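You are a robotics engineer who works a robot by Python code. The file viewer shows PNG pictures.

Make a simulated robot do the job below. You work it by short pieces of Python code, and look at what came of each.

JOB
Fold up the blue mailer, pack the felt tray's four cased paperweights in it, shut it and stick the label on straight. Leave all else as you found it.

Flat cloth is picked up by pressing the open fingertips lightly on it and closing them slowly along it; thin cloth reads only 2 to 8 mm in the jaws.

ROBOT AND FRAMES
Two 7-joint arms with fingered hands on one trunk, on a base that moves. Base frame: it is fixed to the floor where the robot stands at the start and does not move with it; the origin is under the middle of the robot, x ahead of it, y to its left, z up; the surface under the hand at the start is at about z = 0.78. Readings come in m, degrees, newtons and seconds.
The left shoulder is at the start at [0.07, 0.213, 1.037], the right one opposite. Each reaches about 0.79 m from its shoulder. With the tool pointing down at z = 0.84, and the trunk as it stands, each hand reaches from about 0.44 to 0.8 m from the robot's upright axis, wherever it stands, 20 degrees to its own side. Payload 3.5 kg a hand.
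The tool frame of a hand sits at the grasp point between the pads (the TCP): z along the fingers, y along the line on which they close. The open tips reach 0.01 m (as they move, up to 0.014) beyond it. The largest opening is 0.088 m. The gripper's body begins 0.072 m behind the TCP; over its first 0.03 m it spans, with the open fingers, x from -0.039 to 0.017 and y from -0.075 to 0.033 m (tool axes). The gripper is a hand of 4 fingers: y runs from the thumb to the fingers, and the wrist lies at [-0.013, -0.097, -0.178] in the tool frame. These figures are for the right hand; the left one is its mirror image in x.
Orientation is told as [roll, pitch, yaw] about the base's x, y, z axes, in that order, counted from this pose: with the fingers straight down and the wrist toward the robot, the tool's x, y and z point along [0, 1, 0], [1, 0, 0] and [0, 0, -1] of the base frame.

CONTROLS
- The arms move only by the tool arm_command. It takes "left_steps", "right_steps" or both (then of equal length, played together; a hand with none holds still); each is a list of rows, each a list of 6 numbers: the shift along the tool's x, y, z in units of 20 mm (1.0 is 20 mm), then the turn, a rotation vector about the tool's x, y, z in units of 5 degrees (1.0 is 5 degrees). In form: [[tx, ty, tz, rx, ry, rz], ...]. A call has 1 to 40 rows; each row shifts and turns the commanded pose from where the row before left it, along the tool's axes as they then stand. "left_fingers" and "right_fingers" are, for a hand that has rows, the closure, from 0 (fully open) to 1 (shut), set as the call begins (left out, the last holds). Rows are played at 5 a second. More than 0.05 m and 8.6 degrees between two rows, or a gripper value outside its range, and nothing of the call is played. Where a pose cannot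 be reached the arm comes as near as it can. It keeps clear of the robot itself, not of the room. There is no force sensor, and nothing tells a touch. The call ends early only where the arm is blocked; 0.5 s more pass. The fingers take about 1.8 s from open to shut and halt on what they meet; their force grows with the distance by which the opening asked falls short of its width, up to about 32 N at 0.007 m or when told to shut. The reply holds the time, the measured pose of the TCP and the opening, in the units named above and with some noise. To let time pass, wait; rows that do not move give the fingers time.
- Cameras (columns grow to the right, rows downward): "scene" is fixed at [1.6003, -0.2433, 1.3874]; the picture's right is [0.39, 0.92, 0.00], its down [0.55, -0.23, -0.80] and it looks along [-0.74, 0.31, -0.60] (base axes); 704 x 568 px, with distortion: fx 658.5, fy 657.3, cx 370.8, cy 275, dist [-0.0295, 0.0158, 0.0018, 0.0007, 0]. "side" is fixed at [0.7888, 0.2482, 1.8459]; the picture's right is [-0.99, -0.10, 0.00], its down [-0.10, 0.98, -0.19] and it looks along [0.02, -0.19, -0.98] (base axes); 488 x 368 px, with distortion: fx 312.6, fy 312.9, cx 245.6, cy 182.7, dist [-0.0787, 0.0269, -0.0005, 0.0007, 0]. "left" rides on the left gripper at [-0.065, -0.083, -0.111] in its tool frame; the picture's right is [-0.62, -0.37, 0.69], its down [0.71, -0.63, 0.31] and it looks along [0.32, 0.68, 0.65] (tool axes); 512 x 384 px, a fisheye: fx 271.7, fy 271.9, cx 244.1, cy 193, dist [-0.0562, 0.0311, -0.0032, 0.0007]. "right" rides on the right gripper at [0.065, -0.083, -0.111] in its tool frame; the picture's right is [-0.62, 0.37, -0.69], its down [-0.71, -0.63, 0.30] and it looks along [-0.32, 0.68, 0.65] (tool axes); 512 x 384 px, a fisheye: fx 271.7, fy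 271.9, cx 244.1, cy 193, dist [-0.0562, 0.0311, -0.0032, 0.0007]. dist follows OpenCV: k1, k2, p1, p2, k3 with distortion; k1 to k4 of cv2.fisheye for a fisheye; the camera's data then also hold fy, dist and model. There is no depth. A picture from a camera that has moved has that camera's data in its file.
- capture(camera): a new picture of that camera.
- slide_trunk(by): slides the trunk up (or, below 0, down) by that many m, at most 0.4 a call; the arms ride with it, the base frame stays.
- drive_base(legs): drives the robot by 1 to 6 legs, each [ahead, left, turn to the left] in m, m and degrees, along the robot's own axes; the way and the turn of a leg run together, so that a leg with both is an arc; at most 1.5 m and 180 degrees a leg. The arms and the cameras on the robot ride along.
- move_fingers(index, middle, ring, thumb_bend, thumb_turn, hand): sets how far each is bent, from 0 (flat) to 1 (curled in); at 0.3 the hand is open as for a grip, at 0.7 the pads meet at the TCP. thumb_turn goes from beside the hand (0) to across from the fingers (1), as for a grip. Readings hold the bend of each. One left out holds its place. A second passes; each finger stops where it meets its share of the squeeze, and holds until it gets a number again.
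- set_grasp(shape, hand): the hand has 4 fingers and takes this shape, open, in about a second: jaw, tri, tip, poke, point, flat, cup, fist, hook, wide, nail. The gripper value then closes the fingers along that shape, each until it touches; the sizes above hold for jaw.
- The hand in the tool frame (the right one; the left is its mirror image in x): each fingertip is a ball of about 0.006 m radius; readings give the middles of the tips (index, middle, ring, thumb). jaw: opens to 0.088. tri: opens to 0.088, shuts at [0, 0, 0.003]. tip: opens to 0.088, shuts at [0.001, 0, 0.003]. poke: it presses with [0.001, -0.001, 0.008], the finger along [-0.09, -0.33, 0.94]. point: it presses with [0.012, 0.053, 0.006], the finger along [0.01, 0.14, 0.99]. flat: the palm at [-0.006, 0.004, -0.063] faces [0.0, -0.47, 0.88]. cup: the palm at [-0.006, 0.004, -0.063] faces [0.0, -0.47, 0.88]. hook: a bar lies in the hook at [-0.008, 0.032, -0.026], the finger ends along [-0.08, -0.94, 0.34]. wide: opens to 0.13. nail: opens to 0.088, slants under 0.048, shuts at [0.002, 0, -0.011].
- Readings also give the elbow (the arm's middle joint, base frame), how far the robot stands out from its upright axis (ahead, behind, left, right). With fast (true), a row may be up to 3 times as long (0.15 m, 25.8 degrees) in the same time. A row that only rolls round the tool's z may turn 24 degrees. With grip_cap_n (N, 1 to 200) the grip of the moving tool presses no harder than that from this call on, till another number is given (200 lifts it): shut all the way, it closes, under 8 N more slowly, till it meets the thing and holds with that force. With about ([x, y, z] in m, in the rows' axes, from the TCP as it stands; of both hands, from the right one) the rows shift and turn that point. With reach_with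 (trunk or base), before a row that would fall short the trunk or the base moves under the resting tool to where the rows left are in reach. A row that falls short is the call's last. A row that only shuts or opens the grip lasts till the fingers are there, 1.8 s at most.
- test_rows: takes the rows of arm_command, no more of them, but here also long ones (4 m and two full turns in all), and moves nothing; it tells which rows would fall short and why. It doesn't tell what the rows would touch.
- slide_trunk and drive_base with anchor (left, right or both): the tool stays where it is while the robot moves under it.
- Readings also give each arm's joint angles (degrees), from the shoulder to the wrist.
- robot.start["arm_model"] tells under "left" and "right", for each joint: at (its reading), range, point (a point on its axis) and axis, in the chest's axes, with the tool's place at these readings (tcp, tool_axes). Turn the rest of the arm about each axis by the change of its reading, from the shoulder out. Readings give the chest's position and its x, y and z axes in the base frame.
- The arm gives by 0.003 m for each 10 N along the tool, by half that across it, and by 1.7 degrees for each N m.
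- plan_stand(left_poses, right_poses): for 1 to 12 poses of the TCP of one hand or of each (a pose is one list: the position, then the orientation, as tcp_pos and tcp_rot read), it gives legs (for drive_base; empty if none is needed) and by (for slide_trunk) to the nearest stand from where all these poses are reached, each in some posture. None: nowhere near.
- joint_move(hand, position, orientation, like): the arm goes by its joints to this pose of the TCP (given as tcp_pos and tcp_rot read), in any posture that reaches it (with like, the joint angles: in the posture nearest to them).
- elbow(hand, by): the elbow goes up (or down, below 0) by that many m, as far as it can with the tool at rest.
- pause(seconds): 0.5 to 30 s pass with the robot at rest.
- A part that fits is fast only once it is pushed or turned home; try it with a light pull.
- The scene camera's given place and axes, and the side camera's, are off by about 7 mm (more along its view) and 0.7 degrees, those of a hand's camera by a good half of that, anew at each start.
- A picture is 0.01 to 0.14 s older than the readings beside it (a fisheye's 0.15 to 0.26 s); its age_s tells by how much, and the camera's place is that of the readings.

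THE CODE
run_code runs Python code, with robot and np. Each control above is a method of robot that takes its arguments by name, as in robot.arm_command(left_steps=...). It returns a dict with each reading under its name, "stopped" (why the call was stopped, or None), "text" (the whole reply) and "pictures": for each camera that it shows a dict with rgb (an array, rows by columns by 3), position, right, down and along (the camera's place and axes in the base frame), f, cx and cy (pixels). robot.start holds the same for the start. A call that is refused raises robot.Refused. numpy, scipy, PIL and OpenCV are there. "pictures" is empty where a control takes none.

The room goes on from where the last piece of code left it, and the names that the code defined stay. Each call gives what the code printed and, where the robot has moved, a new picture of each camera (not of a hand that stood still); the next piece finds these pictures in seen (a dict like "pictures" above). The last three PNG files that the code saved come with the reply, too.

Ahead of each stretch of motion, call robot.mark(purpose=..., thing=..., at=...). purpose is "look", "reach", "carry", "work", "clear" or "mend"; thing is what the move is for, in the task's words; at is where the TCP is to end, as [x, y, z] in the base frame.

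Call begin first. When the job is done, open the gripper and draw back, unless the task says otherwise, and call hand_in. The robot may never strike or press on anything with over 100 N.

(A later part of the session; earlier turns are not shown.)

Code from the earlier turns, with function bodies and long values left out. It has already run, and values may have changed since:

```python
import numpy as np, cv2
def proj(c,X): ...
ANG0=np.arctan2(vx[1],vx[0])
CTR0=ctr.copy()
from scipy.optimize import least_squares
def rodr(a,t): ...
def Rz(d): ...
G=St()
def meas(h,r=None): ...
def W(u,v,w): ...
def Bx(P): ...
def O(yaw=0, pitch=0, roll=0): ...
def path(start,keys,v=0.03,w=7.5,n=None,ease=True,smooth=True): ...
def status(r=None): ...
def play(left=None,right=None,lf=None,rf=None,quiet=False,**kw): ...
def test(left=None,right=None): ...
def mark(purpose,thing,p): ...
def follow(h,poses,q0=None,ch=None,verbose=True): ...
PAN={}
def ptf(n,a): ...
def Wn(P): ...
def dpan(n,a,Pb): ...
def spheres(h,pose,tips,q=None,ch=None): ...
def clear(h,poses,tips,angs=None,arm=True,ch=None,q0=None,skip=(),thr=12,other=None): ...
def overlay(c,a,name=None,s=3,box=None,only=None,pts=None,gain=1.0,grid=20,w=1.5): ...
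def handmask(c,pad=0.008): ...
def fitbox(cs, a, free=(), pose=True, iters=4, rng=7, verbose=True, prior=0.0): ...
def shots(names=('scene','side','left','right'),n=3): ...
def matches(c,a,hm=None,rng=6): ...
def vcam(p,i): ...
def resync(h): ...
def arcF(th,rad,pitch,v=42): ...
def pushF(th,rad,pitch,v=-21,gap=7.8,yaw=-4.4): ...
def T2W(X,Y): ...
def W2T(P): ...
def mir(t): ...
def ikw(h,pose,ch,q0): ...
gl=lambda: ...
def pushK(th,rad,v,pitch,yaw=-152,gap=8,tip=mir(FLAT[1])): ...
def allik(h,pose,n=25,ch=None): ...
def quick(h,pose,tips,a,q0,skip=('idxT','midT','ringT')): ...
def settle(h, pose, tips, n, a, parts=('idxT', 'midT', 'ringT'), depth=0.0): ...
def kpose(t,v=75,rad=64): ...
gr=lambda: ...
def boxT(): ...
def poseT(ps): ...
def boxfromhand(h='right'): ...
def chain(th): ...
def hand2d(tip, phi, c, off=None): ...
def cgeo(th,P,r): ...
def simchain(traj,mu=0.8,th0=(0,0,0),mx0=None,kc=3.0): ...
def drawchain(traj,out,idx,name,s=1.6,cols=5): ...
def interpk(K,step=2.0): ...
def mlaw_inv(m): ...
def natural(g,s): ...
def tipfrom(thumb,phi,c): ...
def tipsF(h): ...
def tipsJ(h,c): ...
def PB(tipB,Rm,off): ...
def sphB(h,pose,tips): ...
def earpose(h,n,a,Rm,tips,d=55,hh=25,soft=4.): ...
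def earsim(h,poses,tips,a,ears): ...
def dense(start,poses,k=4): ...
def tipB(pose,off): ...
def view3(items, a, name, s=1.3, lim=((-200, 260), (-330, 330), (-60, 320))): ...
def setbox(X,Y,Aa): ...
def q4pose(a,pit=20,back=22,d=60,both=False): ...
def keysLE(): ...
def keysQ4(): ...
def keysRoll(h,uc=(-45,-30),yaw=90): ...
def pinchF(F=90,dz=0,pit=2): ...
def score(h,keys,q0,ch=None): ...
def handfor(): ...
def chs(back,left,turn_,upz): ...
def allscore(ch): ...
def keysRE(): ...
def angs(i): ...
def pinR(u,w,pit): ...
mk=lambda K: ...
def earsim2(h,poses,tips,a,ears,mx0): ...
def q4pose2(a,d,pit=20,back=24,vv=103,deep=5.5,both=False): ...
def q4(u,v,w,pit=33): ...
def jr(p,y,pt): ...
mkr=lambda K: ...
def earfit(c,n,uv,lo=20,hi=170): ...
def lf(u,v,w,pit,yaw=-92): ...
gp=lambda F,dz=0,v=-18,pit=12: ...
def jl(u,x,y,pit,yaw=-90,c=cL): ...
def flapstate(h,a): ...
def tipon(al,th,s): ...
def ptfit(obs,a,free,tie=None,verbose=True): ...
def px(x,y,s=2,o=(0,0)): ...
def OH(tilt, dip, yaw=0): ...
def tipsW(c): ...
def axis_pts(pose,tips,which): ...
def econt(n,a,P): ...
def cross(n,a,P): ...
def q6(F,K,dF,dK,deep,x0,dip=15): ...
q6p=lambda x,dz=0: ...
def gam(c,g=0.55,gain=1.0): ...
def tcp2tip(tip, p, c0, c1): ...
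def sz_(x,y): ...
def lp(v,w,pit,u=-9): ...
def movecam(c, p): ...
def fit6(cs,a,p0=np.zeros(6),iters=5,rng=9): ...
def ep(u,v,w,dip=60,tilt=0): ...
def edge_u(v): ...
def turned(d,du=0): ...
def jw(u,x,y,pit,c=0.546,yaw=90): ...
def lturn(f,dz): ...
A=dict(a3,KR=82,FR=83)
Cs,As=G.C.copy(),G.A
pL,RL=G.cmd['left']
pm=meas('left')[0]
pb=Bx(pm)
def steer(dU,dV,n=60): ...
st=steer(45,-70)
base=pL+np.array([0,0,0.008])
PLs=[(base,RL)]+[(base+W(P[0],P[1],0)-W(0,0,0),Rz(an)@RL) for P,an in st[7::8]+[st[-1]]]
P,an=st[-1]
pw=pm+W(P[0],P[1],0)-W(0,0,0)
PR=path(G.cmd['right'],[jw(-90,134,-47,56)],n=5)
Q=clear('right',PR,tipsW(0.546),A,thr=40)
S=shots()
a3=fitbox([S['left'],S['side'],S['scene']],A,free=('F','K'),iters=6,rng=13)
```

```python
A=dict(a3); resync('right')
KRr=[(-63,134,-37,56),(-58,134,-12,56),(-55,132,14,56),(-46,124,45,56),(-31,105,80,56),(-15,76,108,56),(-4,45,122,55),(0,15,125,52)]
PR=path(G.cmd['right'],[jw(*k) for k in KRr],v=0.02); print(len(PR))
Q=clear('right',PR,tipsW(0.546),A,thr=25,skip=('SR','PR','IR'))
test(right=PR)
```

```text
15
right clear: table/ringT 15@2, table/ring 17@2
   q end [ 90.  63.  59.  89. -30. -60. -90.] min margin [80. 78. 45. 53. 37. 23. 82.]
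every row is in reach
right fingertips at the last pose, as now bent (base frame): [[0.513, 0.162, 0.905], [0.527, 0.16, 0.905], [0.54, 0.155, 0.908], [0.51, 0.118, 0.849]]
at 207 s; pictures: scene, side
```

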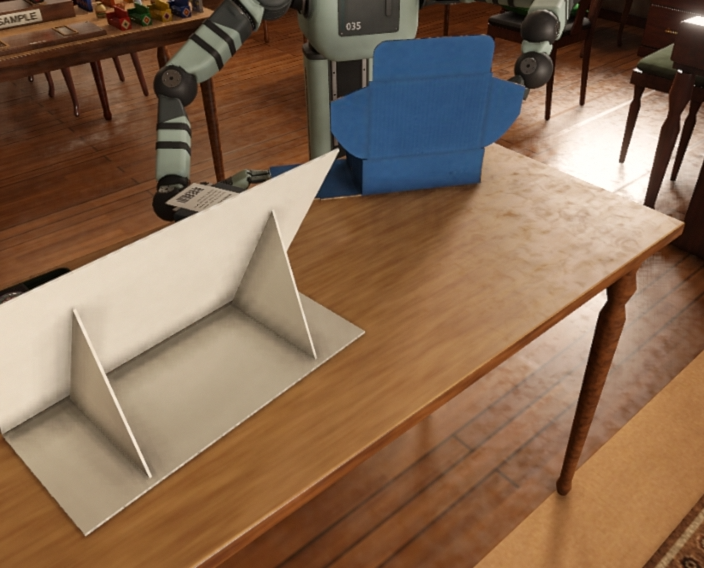

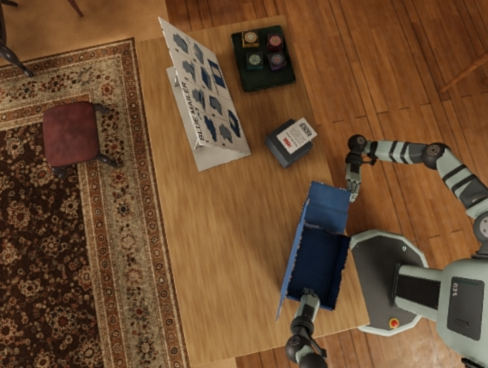

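```python
mark('work','blue mailer: right side wall',PR[-1])
play(right=PR)
S=shots()
a2=dict(A,SR=72,PR=20,IR=18,FR=85,KR=85)
a3=fitbox([S['left'],S['right'],S['side'],S['scene']],a2,free=('SR','PR','IR'),iters=5,rng=10)
p6=fit6([S['left'],S['right'],S['side'],S['scene']],a3,rng=5)
overlay(gam(S['right'],0.6),a3,'a.png',s=2,only=['F','SR','PR','IR','FR'])
overlay(gam(S['left'],0.6),a3,'b.png',s=4,box=(60,0,320,190),only=['F','K','FR','KR','SR','PR','IR'])
overlay(gam(S['scene'],0.7),a3,'c.png',s=4,box=(280,60,480,220))
```

```text
left B [ -8.9 116.3  24.3] err mm [ 1.1 -0.   3.8] deg 0.7 jaw gap 0.0116 bend [0.7, 0.7, 0.71, 0.67, 1.0] q [96.6, 34.1, 78.3, 80.8, 56.0, -39.2, -136.6]
    tips B [[-14.6, 107.6, 23.7], [-2.9, 105.9, 25.1], [12.9, 106.2, 26.2], [-8.9, 122.6, 22.8]]
right B [  -8.2 -159.3   99.7] err mm [ 1.1 -1.7  0.5] deg 0.3 wide gap 0.0602 bend [0.43, 0.43, 0.43, 0.42, 0.99] q [94.9, 61.6, 50.1, 88.4, -39.1, -58.6, -85.2]
    tips B [[-12.9, -135.1, 125.5], [0.6, -135.3, 125.5], [15.4, -137.8, 128.3], [-8.2, -179.1, 69.0]]
t 210.8 stopped None chest [0.062, 0.3682, 1.0407]
fit: shift from start [-114.9  145.4] ang -11.34 {'SR': 70.2, 'PR': -10.6, 'IR': 36.2} n 302 med 0.54 {'SR': 14, 'PR': 2, 'IR': 21}
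fit6 [ 2.2 -5.7 14.1 -3.2 -0.5 -0.1] n [11, 4, 235, 38] med 0.52
at 211 s; pictures: scene, right, side, a.png, b.png, c.png
```

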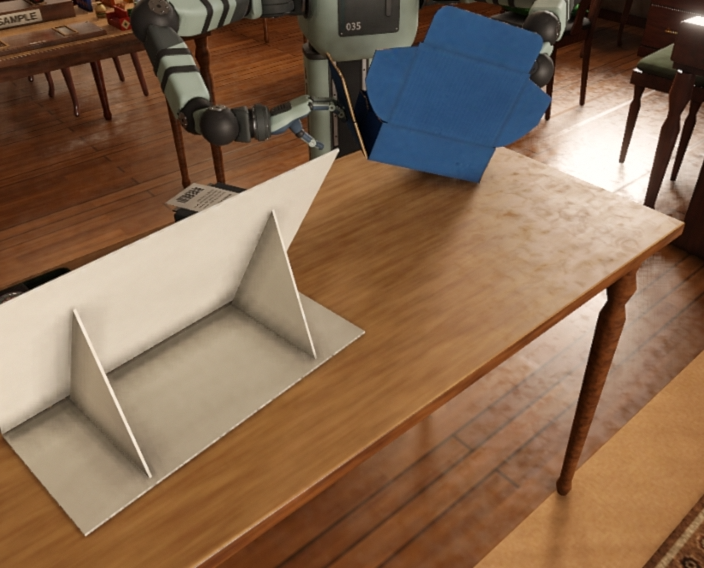

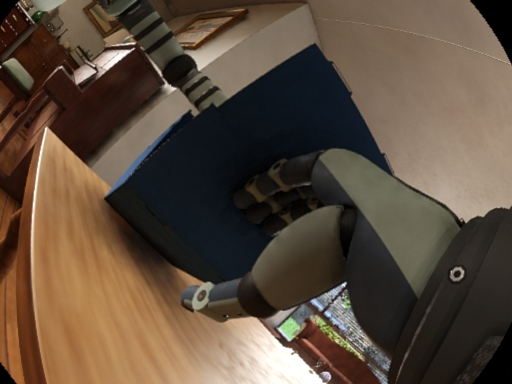

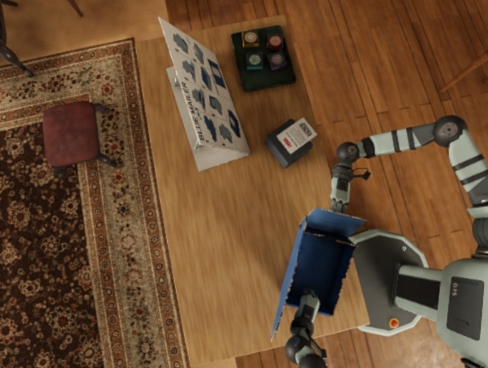

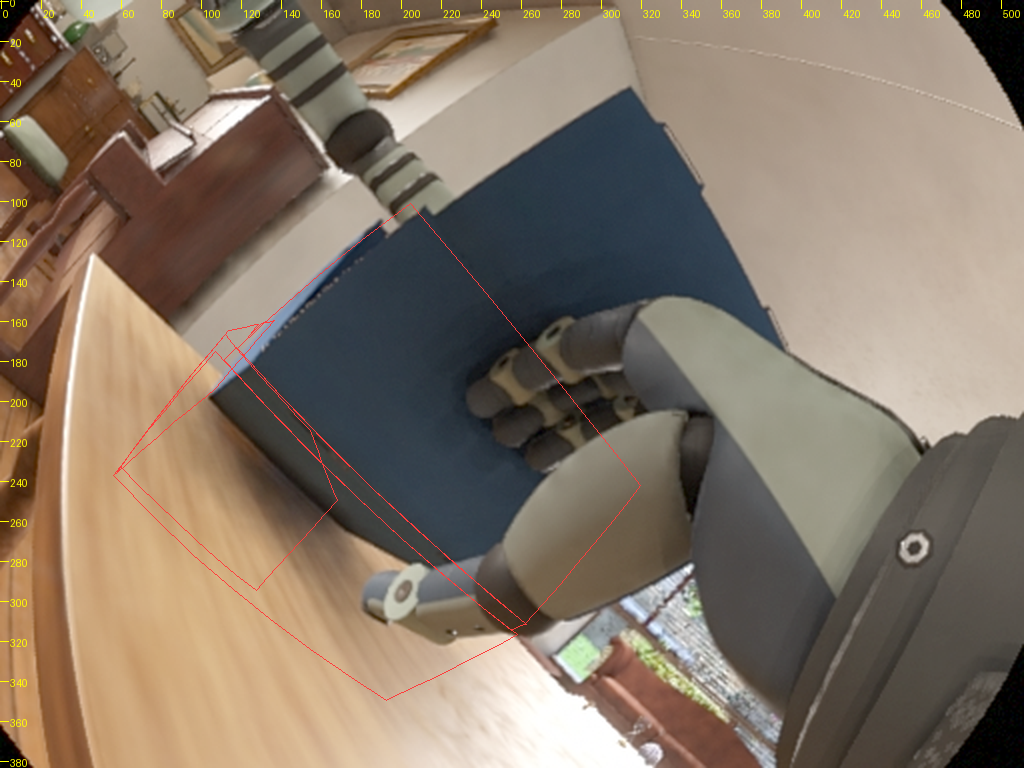

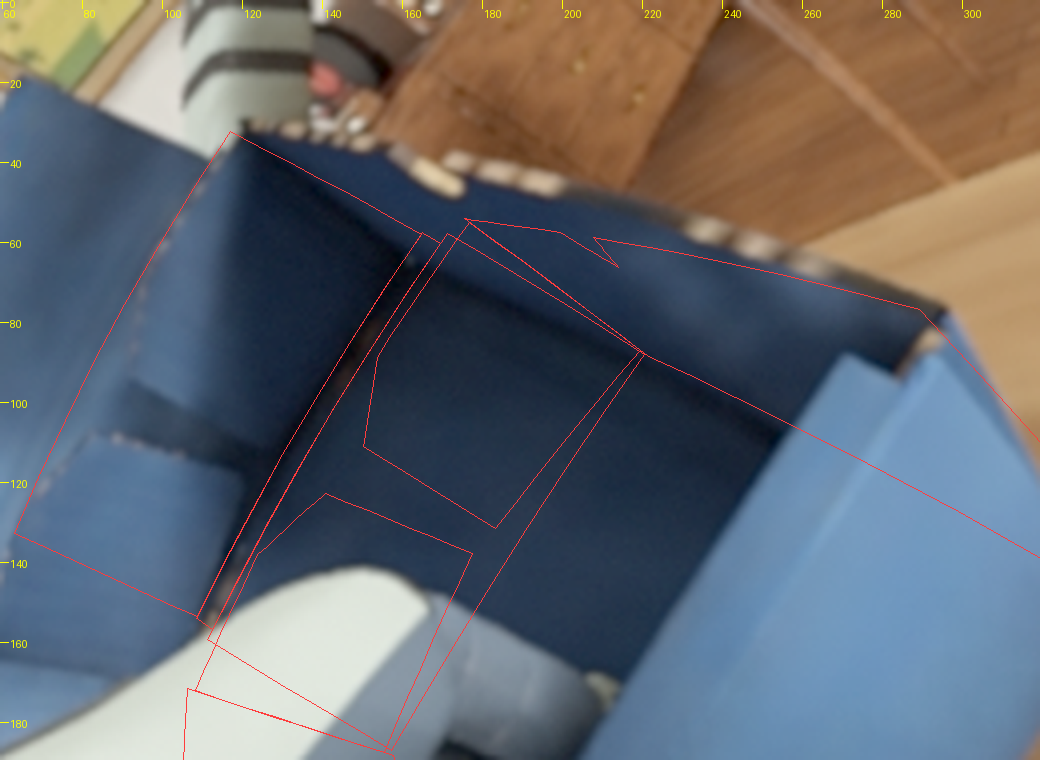

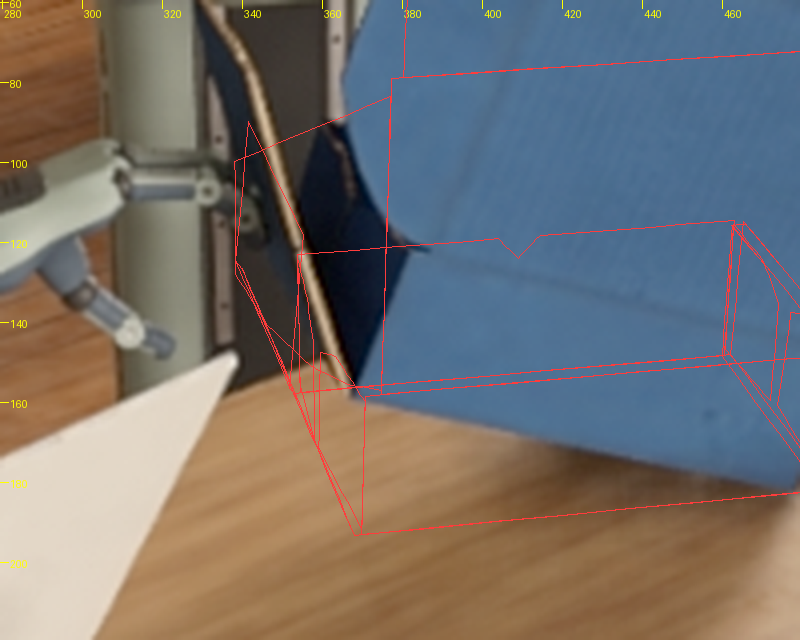

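```python
G.C=CTR0[:2]+Rz(np.degrees(ANG0))[:2,:2]@np.array([-122.6,131.1])/1000; G.A=-10.69; Cs,As=G.C.copy(),G.A
def fit6a(cs,a,p0,free=(),iters=5,rng=9):
    p=np.array(p0,float); a=dict(a); HM=[handmask(c) for c in cs]
    for it in range(iters):
        Ms=[matches(movecam(c,p),a,hm,rng) for c,hm in zip(cs,HM)]
        # assign each match to its panel
        items=[]
        for c,M in zip(cs,Ms):
            if not len(M): continue
            names=list(PAN); D=np.array([np.abs(dpan(n,a,M[:,:3])) + 0*M[:,0] for n in names]); D=np.array([dpan(n,a,M[:,:3]) for n in names]); j=D.argmin(0)
            for k,n in enumerate(names):
                if (j==k).any(): Rm,t=ptf(n,a); items.append((c,n,(M[j==k,:3]-t)@Rm,M[j==k,3:5],M[j==k,5:7]))
        def res(q):
            b=dict(a); b.update({n:q[6+i] for i,n in enumerate(free)}); r=[]; mc={id(c):movecam(c,q[:6]) for c in cs}
            for c,n,X,uv,nn in items: Rm,t=ptf(n,b); r.append(((proj(mc[id(c)],Wn(X@Rm.T+t))-uv)*nn).sum(1))
            return np.r_[np.concatenate(r),[0.02*(q[6+i]-a.get(n,0)) for i,n in enumerate(free)]]
        q=least_squares(res,np.r_[p,[a.get(n,0) for n in free]],loss='cauchy',f_scale=1.0).x; p=q[:6]; a.update({n:q[6+i] for i,n in enumerate(free)}); rng=max(3,rng-2)
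    print('fit6',np.round(p,1),{n:round(float(a[n]),1) for n in free},'n',[len(M) for M in Ms],'med %.2f'%np.median(np.abs(res(q)))); return p,a
r_=17; p0=[0,118*(1-np.cos(np.radians(r_)))-7,118*np.sin(np.radians(r_)),-r_,0,0]
p6,a3=fit6a([S['scene'],S['side']],dict(A,SR=55,PR=8,IR=8),p0,iters=6,rng=12)
p6,a3=fit6a([S['left'],S['right'],S['side'],S['scene']],a3,p6,free=('SR','PR','IR','F','K'),iters=6,rng=12)
overlay(gam(movecam(S['right'],p6),0.6),a3,'a.png',s=2,only=['F','SR','PR','IR','FR'])
overlay(gam(movecam(S['left'],p6),0.6),a3,'b.png',s=4,box=(60,0,320,190),only=['F','K','FR','KR','SR','PR','IR'])
overlay(gam(movecam(S['scene'],p6),0.7),a3,'c.png',s=3,box=(280,0,580,220))
```

```text
fit6 [  3.7  -0.3  39.5 -18.9  -0.2   1.7] {} n [187, 238] med 0.48
fit6 [  3.4   0.4  38.3 -18.9  -0.8   2.3] {'SR': 57.5, 'PR': 13.4, 'IR': -19.1, 'F': 86.2, 'K': 84.4} n [89, 62, 252, 210] med 0.51
at 211 s; pictures: a.png, b.png, c.png
```

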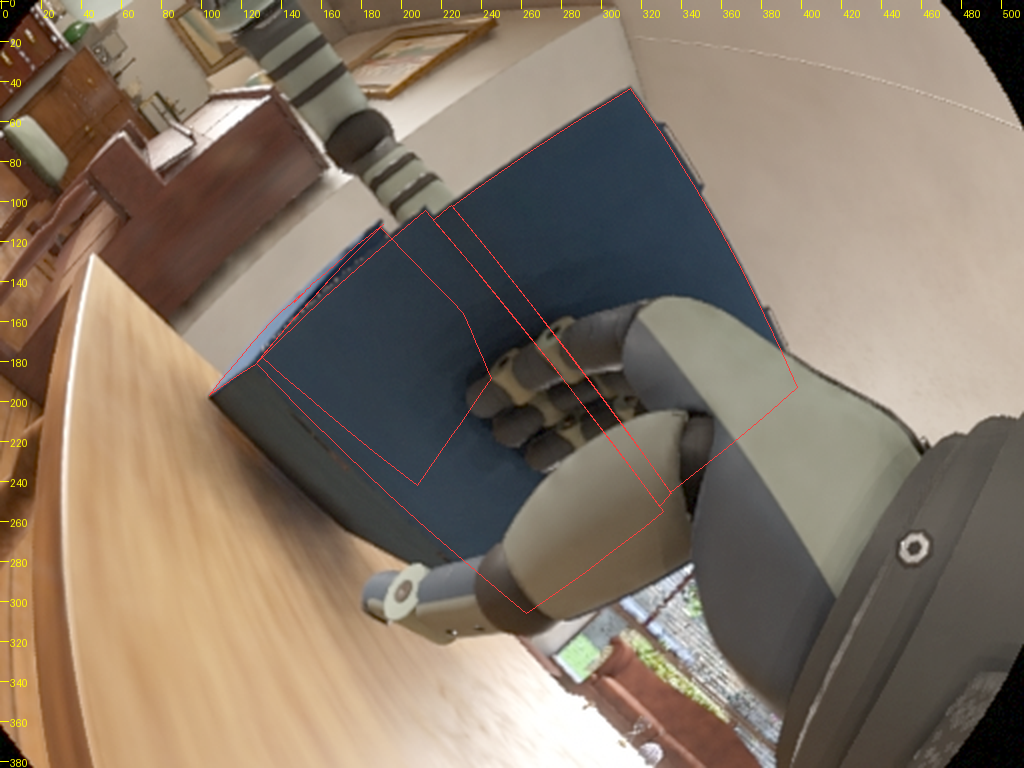

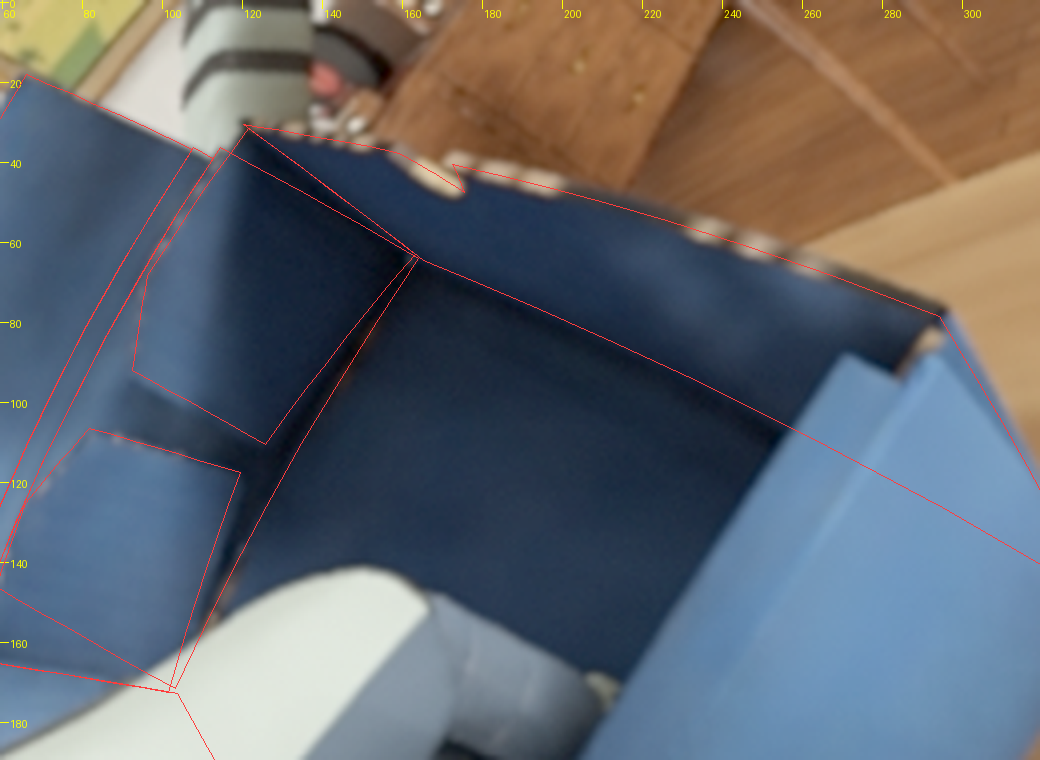

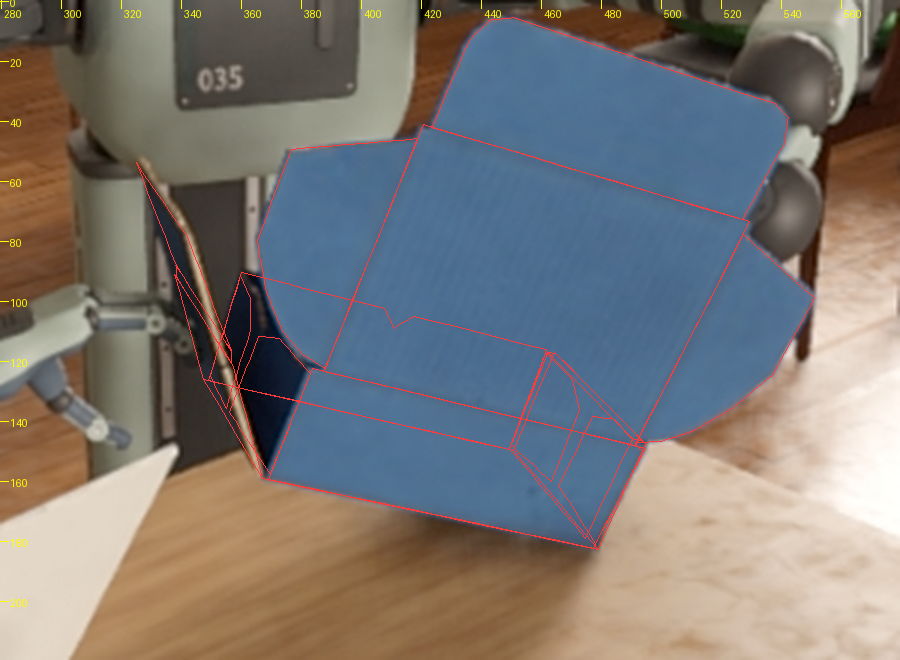

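```python
G.C,G.A=Cs.copy(),As
pL,RL=G.cmd['left']; e0=W(0,112,0); ax=Rz(G.A)@np.array([1.,0,0])
def lroll(d): Q_=rodr(ax,np.radians(d)); return (e0+Q_@(pL-e0),Q_@RL)
fr=np.array([.1,.27,.48,.7,.88,1,1.])
PLr=[lroll(21*f) for f in fr]
tip0=tipB(G.cmd['right'],tipsW(0.546)[1]); print(tip0,np.round(Bx(PLr[-1][0]),1))
PR=[jw(0,17+(102-17)*f,125+(106-125)*f**1.5,52+3*f) for f in [.15,.35,.56,.76,.92,1,1]]
Q=clear('left',PLr,G.last['left_fingertips'],A,thr=20,skip=('SL','PL','IL','FL','KL'))
test(left=PLr,right=PR)
```

```text
[-4.92328702e-02 -1.32996706e+02  1.25000000e+02] [-10.  108.6  20.7]
left clear: B/idxT 8@5, B/midT 9@5, B/ringT 10@5, B/thT 11@0, table/idxT 11@5, table/midT 12@5, table/ringT 13@5, B/idx 13@5, B/mid 13@5, table/thT 13@0, B/ring 14@5, table/idx 16@5, table/mid 16@5, table/ring 17@5, B/th 18@0
   q end [ 114.   16.   51.   82.   44.  -41. -119.] min margin [56. 39. 75. 62. 32. 74. 38.]
every row is in reach
left fingertips at the last pose, as now bent (base frame): [[0.555, 0.395, 0.799], [0.567, 0.391, 0.799], [0.582, 0.388, 0.801], [0.564, 0.408, 0.803]]
right fingertips at the last pose, as now bent (base frame): [[0.497, 0.077, 0.886], [0.511, 0.074, 0.886], [0.524, 0.07, 0.889], [0.494, 0.036, 0.828]]
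at 211 s; pictures: scene, side
```

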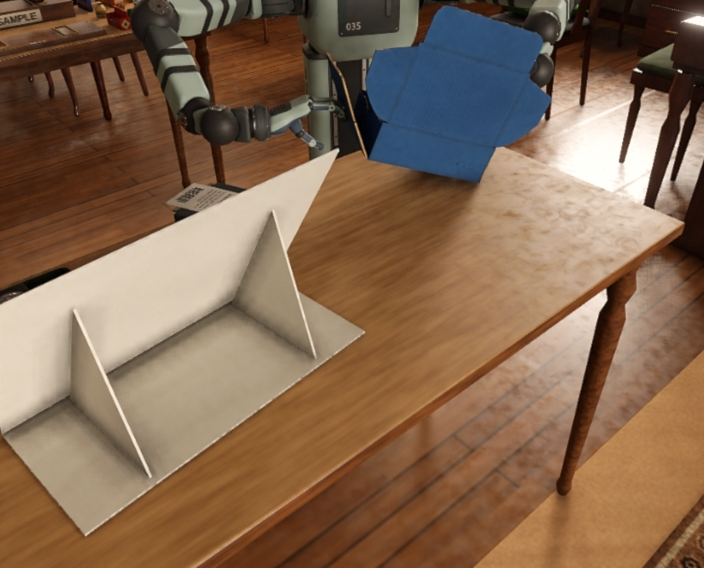

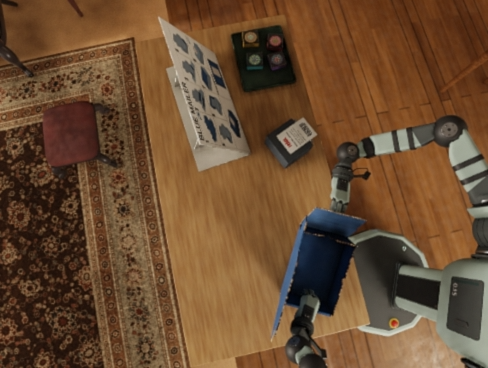

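```python
mark('mend','blue mailer',PLr[-1])
play(left=PLr,right=PR)
S=shots()
p6,a3=fit6a([S['scene'],S['side']],dict(A,SR=42,PR=5,IR=3),[3,-6,0,0,0,1],iters=6,rng=12)
p6,a3=fit6a([S['left'],S['right'],S['side'],S['scene']],a3,p6,free=('SR','PR','IR','F','K'),iters=6,rng=12)
overlay(gam(movecam(S['right'],p6),0.6),a3,'a.png',s=2,only=['F','SR','PR','IR','FR'])
overlay(gam(movecam(S['left'],p6),0.6),a3,'b.png',s=3,box=(60,0,380,240),only=['F','K','FR','KR','SR','PR','IR','SL'])
overlay(gam(movecam(S['scene'],p6),0.7),a3,'c.png',s=3,box=(250,0,580,220))
```

```text
left B [ -8.2 108.2  24.4] err mm [ 1.8 -0.4  3.7] deg 1.2 jaw gap 0.0107 bend [0.68, 0.69, 0.7, 0.67, 1.0] q [104.9, 20.4, 71.8, 78.2, 66.3, -32.4, -130.1]
    tips B [[-15.6, 100.2, 19.6], [-1.3, 97.6, 20.2], [12.7, 97.9, 22.6], [-5.1, 115.1, 25.5]]
right B [  -8.9 -244.8   79.3] err mm [ 0.4 -1.6  0.4] deg 0.1 wide gap 0.0602 bend [0.43, 0.44, 0.43, 0.42, 0.99] q [71.9, 65.4, 74.1, 72.0, -51.7, -76.5, -71.5]
    tips B [[-13.6, -221.9, 106.2], [-0.1, -222.2, 106.3], [14.7, -224.8, 108.9], [-8.9, -263.1, 47.6]]
t 213.5 stopped None chest [0.0636, 0.3682, 1.0346]
fit6 [-5.4 -8.3  1.7  0.  -0.  -4.2] {} n [158, 237] med 0.45
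fit6 [-5.6 -6.6 -0.3  0.2 -1.2 -3.9] {'SR': 51.6, 'PR': -2.8, 'IR': 8.3, 'F': 86.0, 'K': 84.4} n [75, 19, 233, 188] med 0.45
at 214 s; pictures: scene, right, left, side, a.png, b.png, c.png
```

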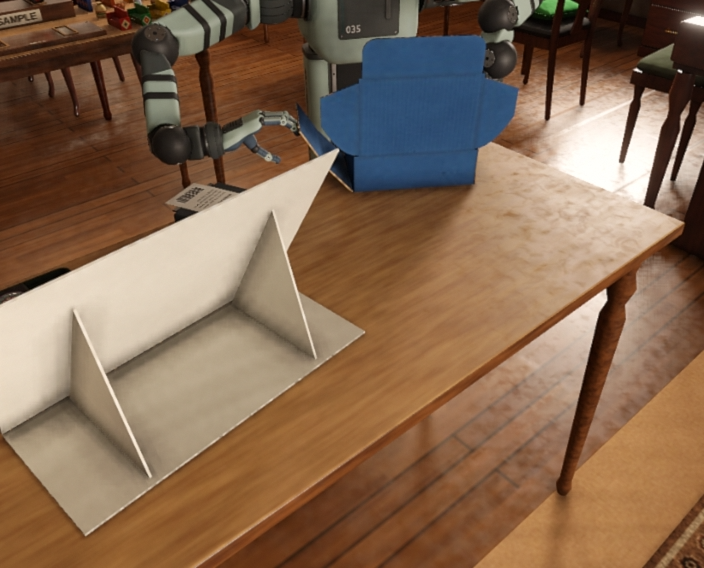

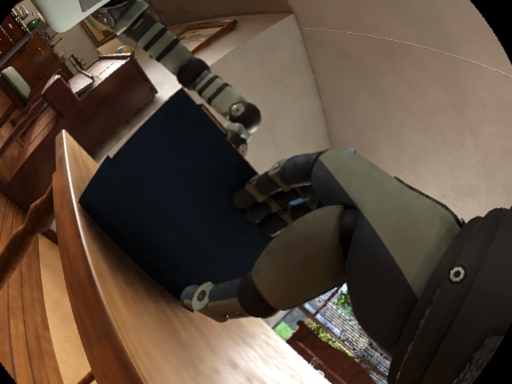

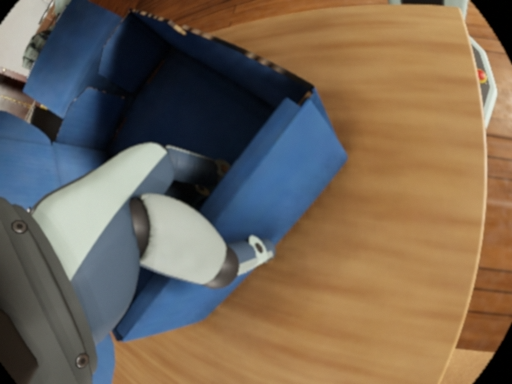

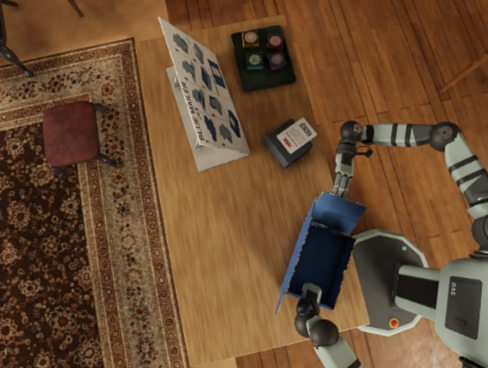

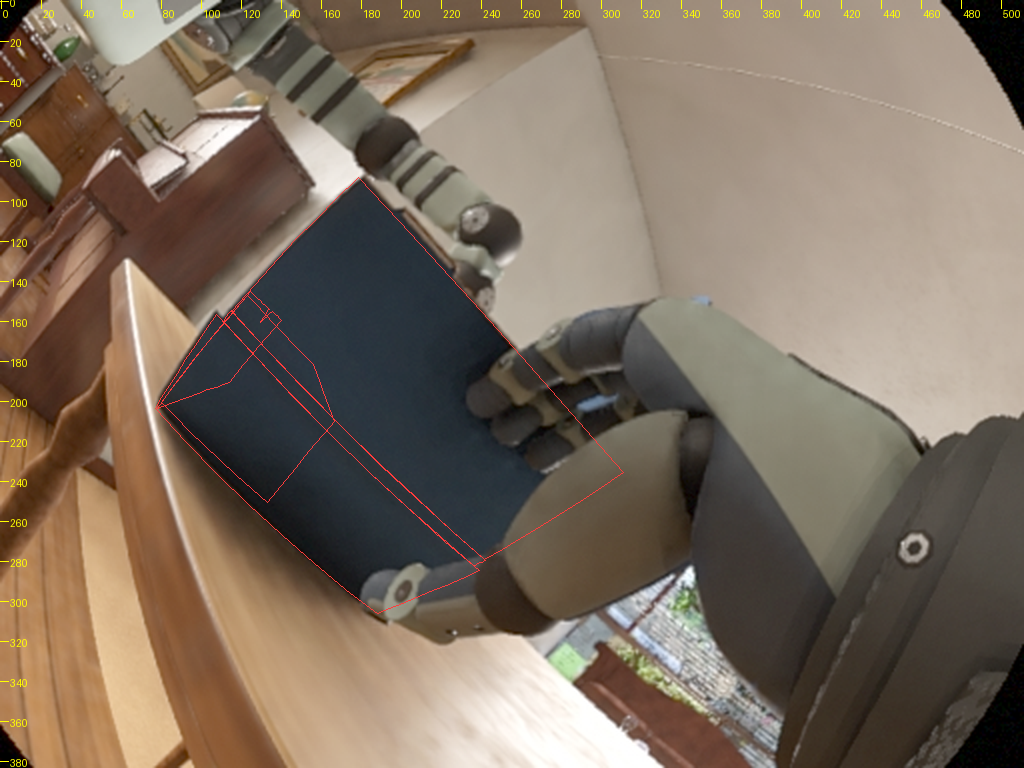

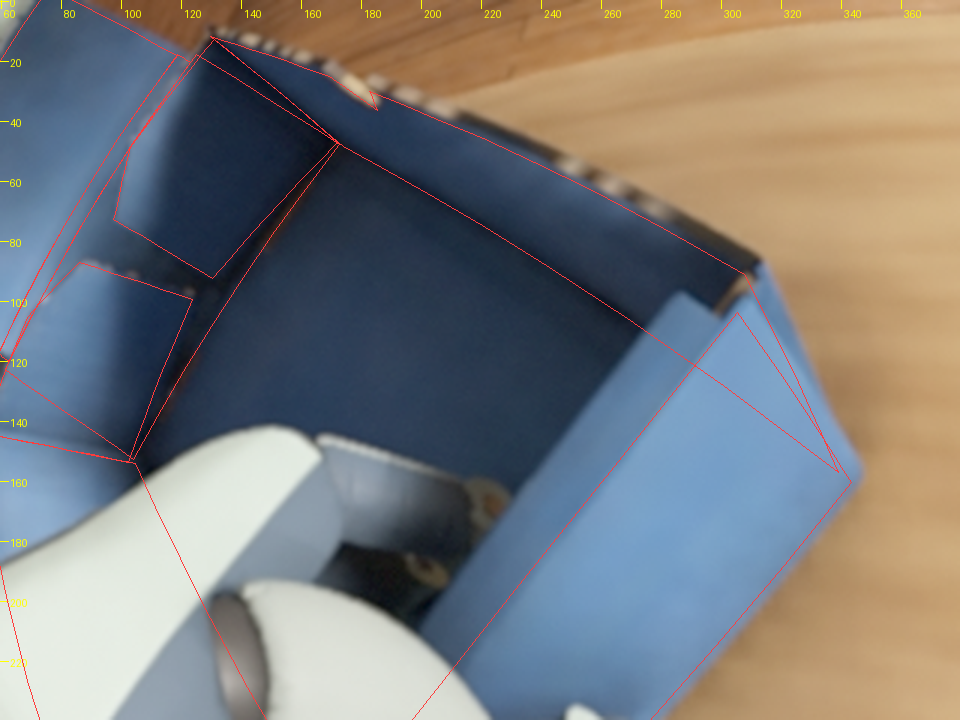

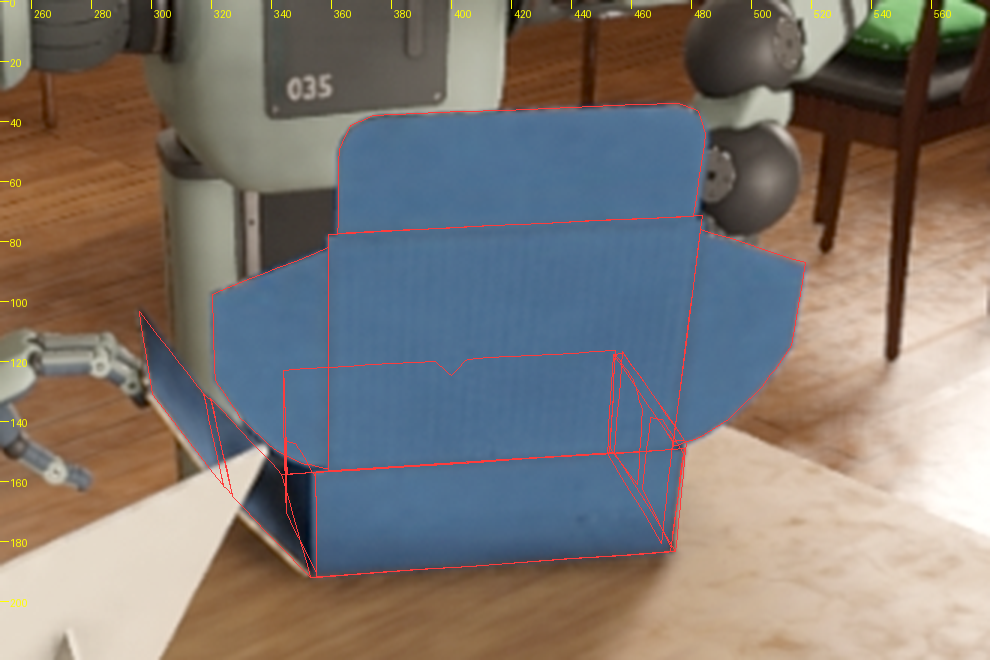

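```python
def applyp(p): G.C=W(p[0],p[1],0)[:2]; G.A=G.A+p[5]
applyp([-5.5,-7.5,0,0,0,-4.0])
A=fitbox([S['left'],S['right'],S['side'],S['scene']],dict(a3,PR=3,IR=3),free=('SR','F','K'),iters=3,rng=6); resync('right'); status()
t0=tipB(G.cmd['right'],tipsW(0.546)[1]); print(t0,np.hypot(-118-t0[1],t0[2]))
KRr=[(10,68,120,54),(3,38,128,52),(0,8,129,49),(0,-21,126,46)]+[(0,)+tuple(tipon(90,t,50))+(p,) for t,p in [(55,38),(75,30),(95,20)]]
PR=path(G.cmd['right'],[jw(*k) for k in KRr],v=0.016,w=4.5); print(len(PR))
Q=clear('right',PR,tipsW(0.546),dict(A,SR=90,FR=90,KR=90),thr=25,skip=('SR','PR','IR','FR','KR'),other=spheres('left',meas('left'),G.last['left_fingertips']))
test(right=PR)
```

```text
fit: shift from start [-131.6  129.7] ang -14.85 {'SR': 50.7, 'F': 86.3, 'K': 86.1} n 490 med 0.50 {'SR': 29, 'F': 35, 'K': 87}
left B [-10.3 114.5  24.4] err mm [ 1.8 -0.2  3.7] deg 1.2 jaw gap 0.0107 bend [0.68, 0.69, 0.7, 0.67, 1.0] q [104.9, 20.4, 71.8, 78.2, 66.3, -32.4, -130.1]
    tips B [[-17.2, 105.9, 19.6], [-2.7, 104.4, 20.2], [11.2, 105.7, 22.6], [-7.8, 121.5, 25.5]]
right B [  14.5 -237.7   79.3] err mm [0. 0. 0.] deg 0.1 wide gap 0.0602 bend [0.43, 0.44, 0.43, 0.42, 0.99] q [71.9, 65.4, 74.1, 72.0, -51.7, -76.5, -71.5]
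    tips B [[8.3, -215.2, 106.2], [21.7, -214.5, 106.3], [36.7, -216.0, 108.9], [15.9, -255.9, 47.6]]
t 213.5 stopped None chest [0.0636, 0.3682, 1.0346]
[  22.12288325 -213.85302056  106.36192821] 143.1805200530468
16
right clear: free
   q end [126.  49.  34. 108.  -1. -33. -95.] min margin [44. 72. 84. 36. 34. 44. 76.]
every row is in reach
right fingertips at the last pose, as now bent (base frame): [[0.515, 0.23, 0.865], [0.528, 0.227, 0.865], [0.542, 0.223, 0.868], [0.502, 0.164, 0.84]]
at 214 s; pictures: scene, side
```

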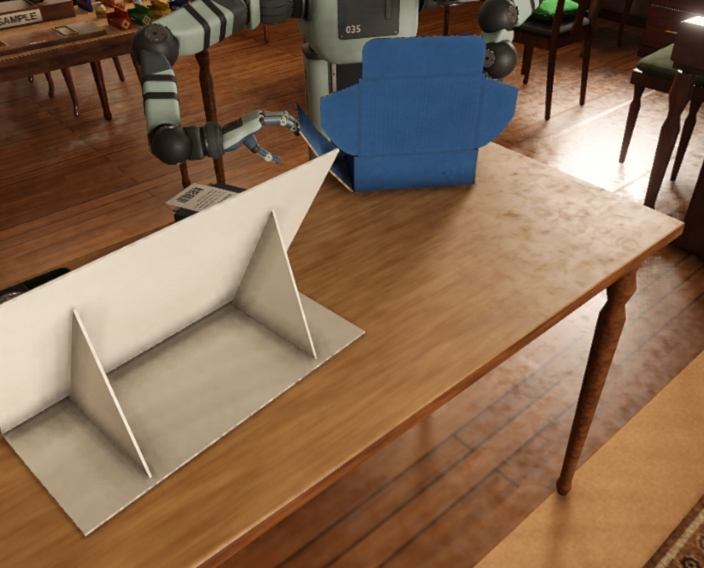

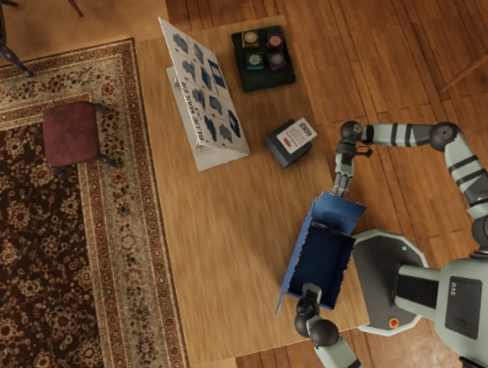

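```python
KRr=[(18,68,120,54),(14,38,128,52),(11,8,129,49),(9,-21,126,46)]
PR=path(G.cmd['right'],[jw(*k) for k in KRr],v=0.017,w=4.5); print(len(PR))
mark('work','blue mailer: right side wall',PR[-1])
play(right=PR)
S=shots()
p6,a3=fit6a([S['scene'],S['side']],dict(A,SR=88,PR=18,IR=17,FR=88,KR=88),[0,0,0,0,0,0],iters=6,rng=12)
p6,a3=fit6a([S['left'],S['right'],S['side'],S['scene']],a3,p6,free=('SR','PR','IR','F','K'),iters=6,rng=12)
overlay(gam(movecam(S['right'],p6),0.6),a3,'a.png',s=2,only=['F','SR','PR','IR','FR'])
overlay(gam(movecam(S['left'],p6),0.6),a3,'b.png',s=3,box=(0,0,380,240),only=['F','K','FR','KR','SR','PR','IR','SL'])
```

```text
8
left B [ -9.9 114.4  24.1] err mm [ 2.2 -0.3  3.4] deg 0.8 jaw gap 0.0111 bend [0.7, 0.69, 0.71, 0.66, 1.0] q [105.0, 20.1, 71.6, 77.9, 66.4, -32.7, -130.4]
    tips B [[-15.6, 106.9, 20.9], [-2.3, 104.3, 19.8], [11.2, 105.3, 23.4], [-9.0, 121.8, 25.4]]
right B [  -0.4 -123.7  102.9] err mm [-0.1  0.5 -0. ] deg 0.4 wide gap 0.0598 bend [0.45, 0.43, 0.43, 0.42, 0.99] q [111.3, 61.4, 37.9, 101.0, -28.0, -45.5, -91.5]
    tips B [[-5.5, -98.4, 125.5], [8.6, -97.1, 125.9], [23.4, -99.3, 128.9], [-0.5, -146.7, 74.5]]
t 215.6 stopped None chest [0.0639, 0.368, 1.0346]
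fit6 [ 1.1 -1.   2.5  0.2  0.8 -0.1] {} n [175, 246] med 0.38
fit6 [-0.7  0.4  0.7  0.2 -0.3  0. ] {'SR': 91.3, 'PR': 9.1, 'IR': 23.6, 'F': 85.5, 'K': 84.8} n [51, 67, 255, 171] med 0.52
at 216 s; pictures: scene, right, side, a.png, b.png
```

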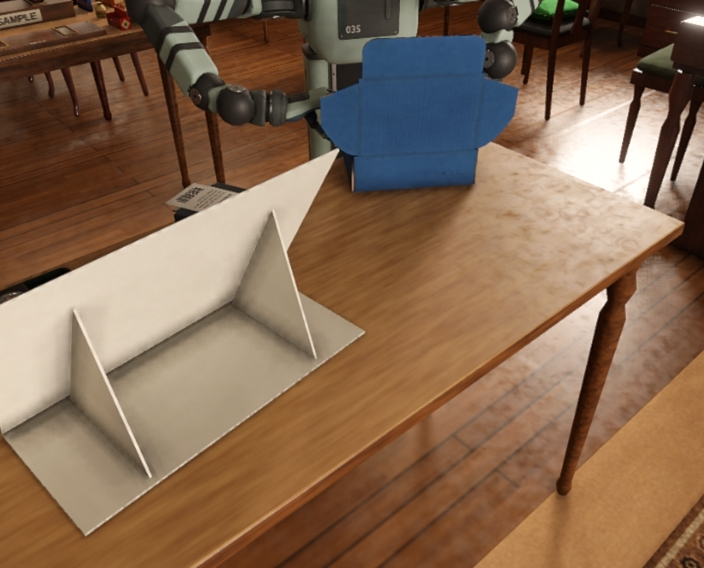

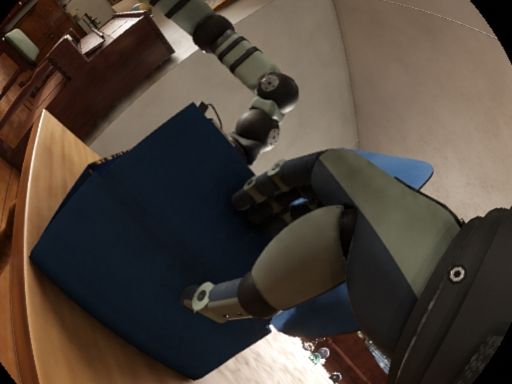

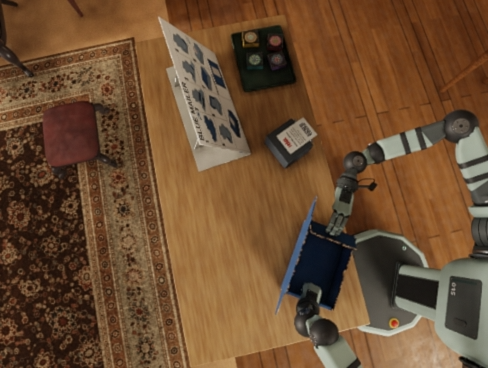

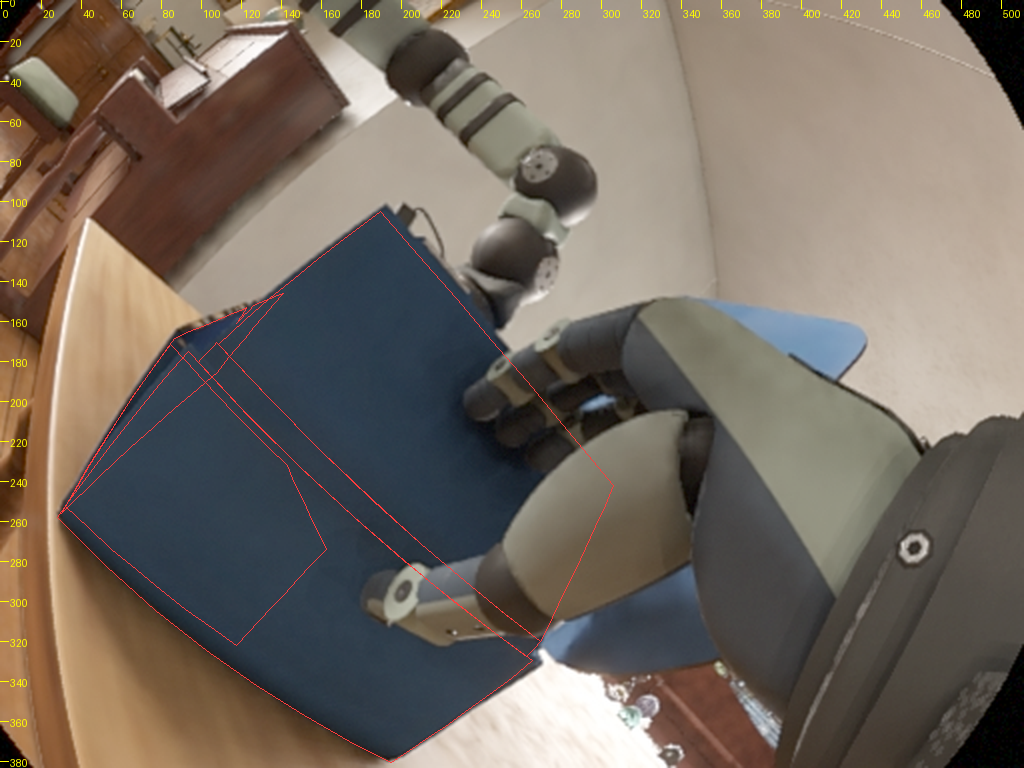

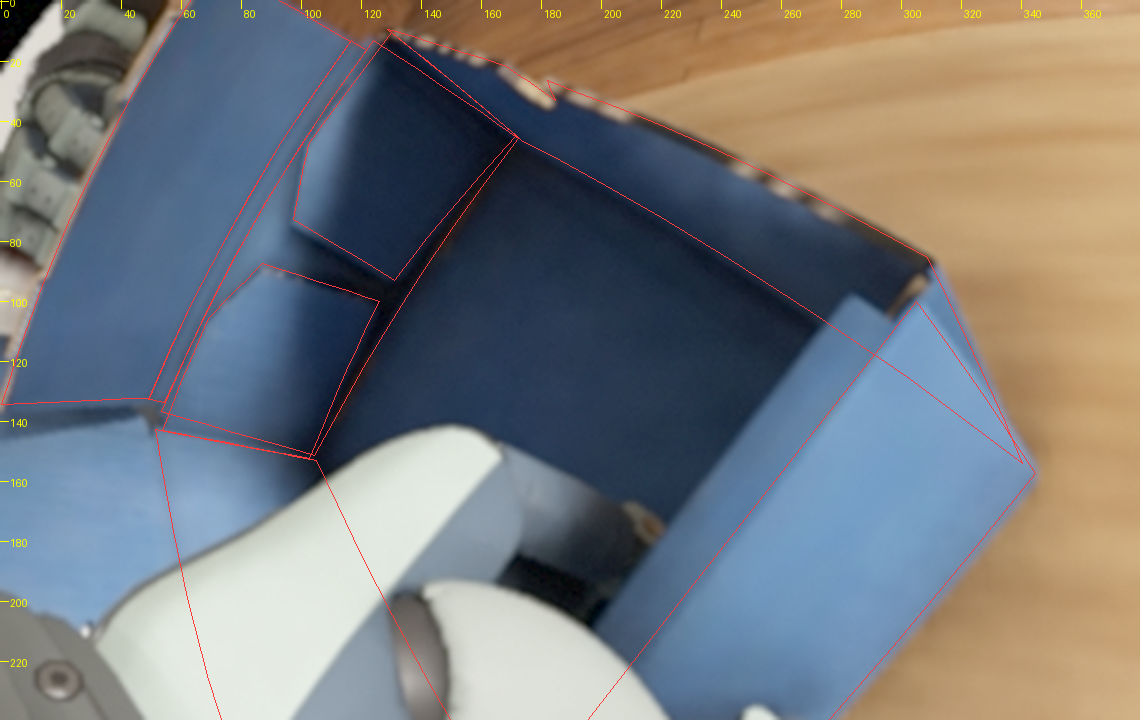

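```python
A=dict(a3,SR=90.5,PR=17,IR=16,FR=90,KR=90)
def rp(x,w,pit,u=0): return (W(u,-118-x,w),O(90,pit,0))
k1=[jw(9,*tipon(90,t,s),p) for t,s,p in [(55,50,38),(75,50,30),(95,51,20),(115,54,9)]]+[jw(9,-51,46.5,1,c=0.64)]
k2=jw(9,-35.5,31,-4,c=0.76); k3=rp(-3.8,30,-4)
for nm,k,cs_ in [('a',k1[-2],(0.546,)),('b',k1[-1],(0.546,0.64)),('c',k2,(0.64,0.76)),('d',k3,(0.76,0.92))]:
    for c in cs_:
        t=[tipB(k,x) for x in tipsW(c)[[1,3]]]; print(nm,c,[(round(-118-p[1],1),round(p[2],1)) for p in t])
PR=path(G.cmd['right'],k1,v=0.014,w=4.5); print(len(PR))
Q=clear('right',PR+[k2,k3],lambda i:tipsW(0.546 if i<len(PR) else 0.76),A,thr=20,skip=('SR','PR','IR','FR','KR'),other=spheres('left',meas('left'),G.last['left_fingertips']))
test(right=PR+[k2,k3])
```

```text
a 0.546 [(np.float64(-58.4), np.float64(64.5)), (np.float64(11.7), np.float64(53.4))]
b 0.546 [(np.float64(-57.0), np.float64(46.9)), (np.float64(13.9), np.float64(45.6))]
b 0.64 [(np.float64(-51.0), np.float64(46.5)), (np.float64(7.9), np.float64(45.5))]
c 0.64 [(np.float64(-43.2), np.float64(30.2)), (np.float64(15.6), np.float64(34.3))]
c 0.76 [(np.float64(-35.5), np.float64(31.0)), (np.float64(7.9), np.float64(34.0))]
d 0.76 [(np.float64(-25.2), np.float64(25.0)), (np.float64(18.1), np.float64(28.0))]
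d 0.92 [(np.float64(-15.0), np.float64(26.0)), (np.float64(7.8), np.float64(27.6))]
12
right clear: B/midT 16@13, B/idxT 17@13, B/ringT 19@13, table/midT 19@13
   q end [129.  33.  30. 105.  12. -29. -93.] min margin [ 41.  55. 111.  38.  60.  72.  78.]
every row is in reach
right fingertips at the last pose, as now bent (base frame): [[0.519, 0.211, 0.804], [0.533, 0.208, 0.804], [0.547, 0.205, 0.807], [0.506, 0.142, 0.809]]
at 216 s; pictures: scene, side
```

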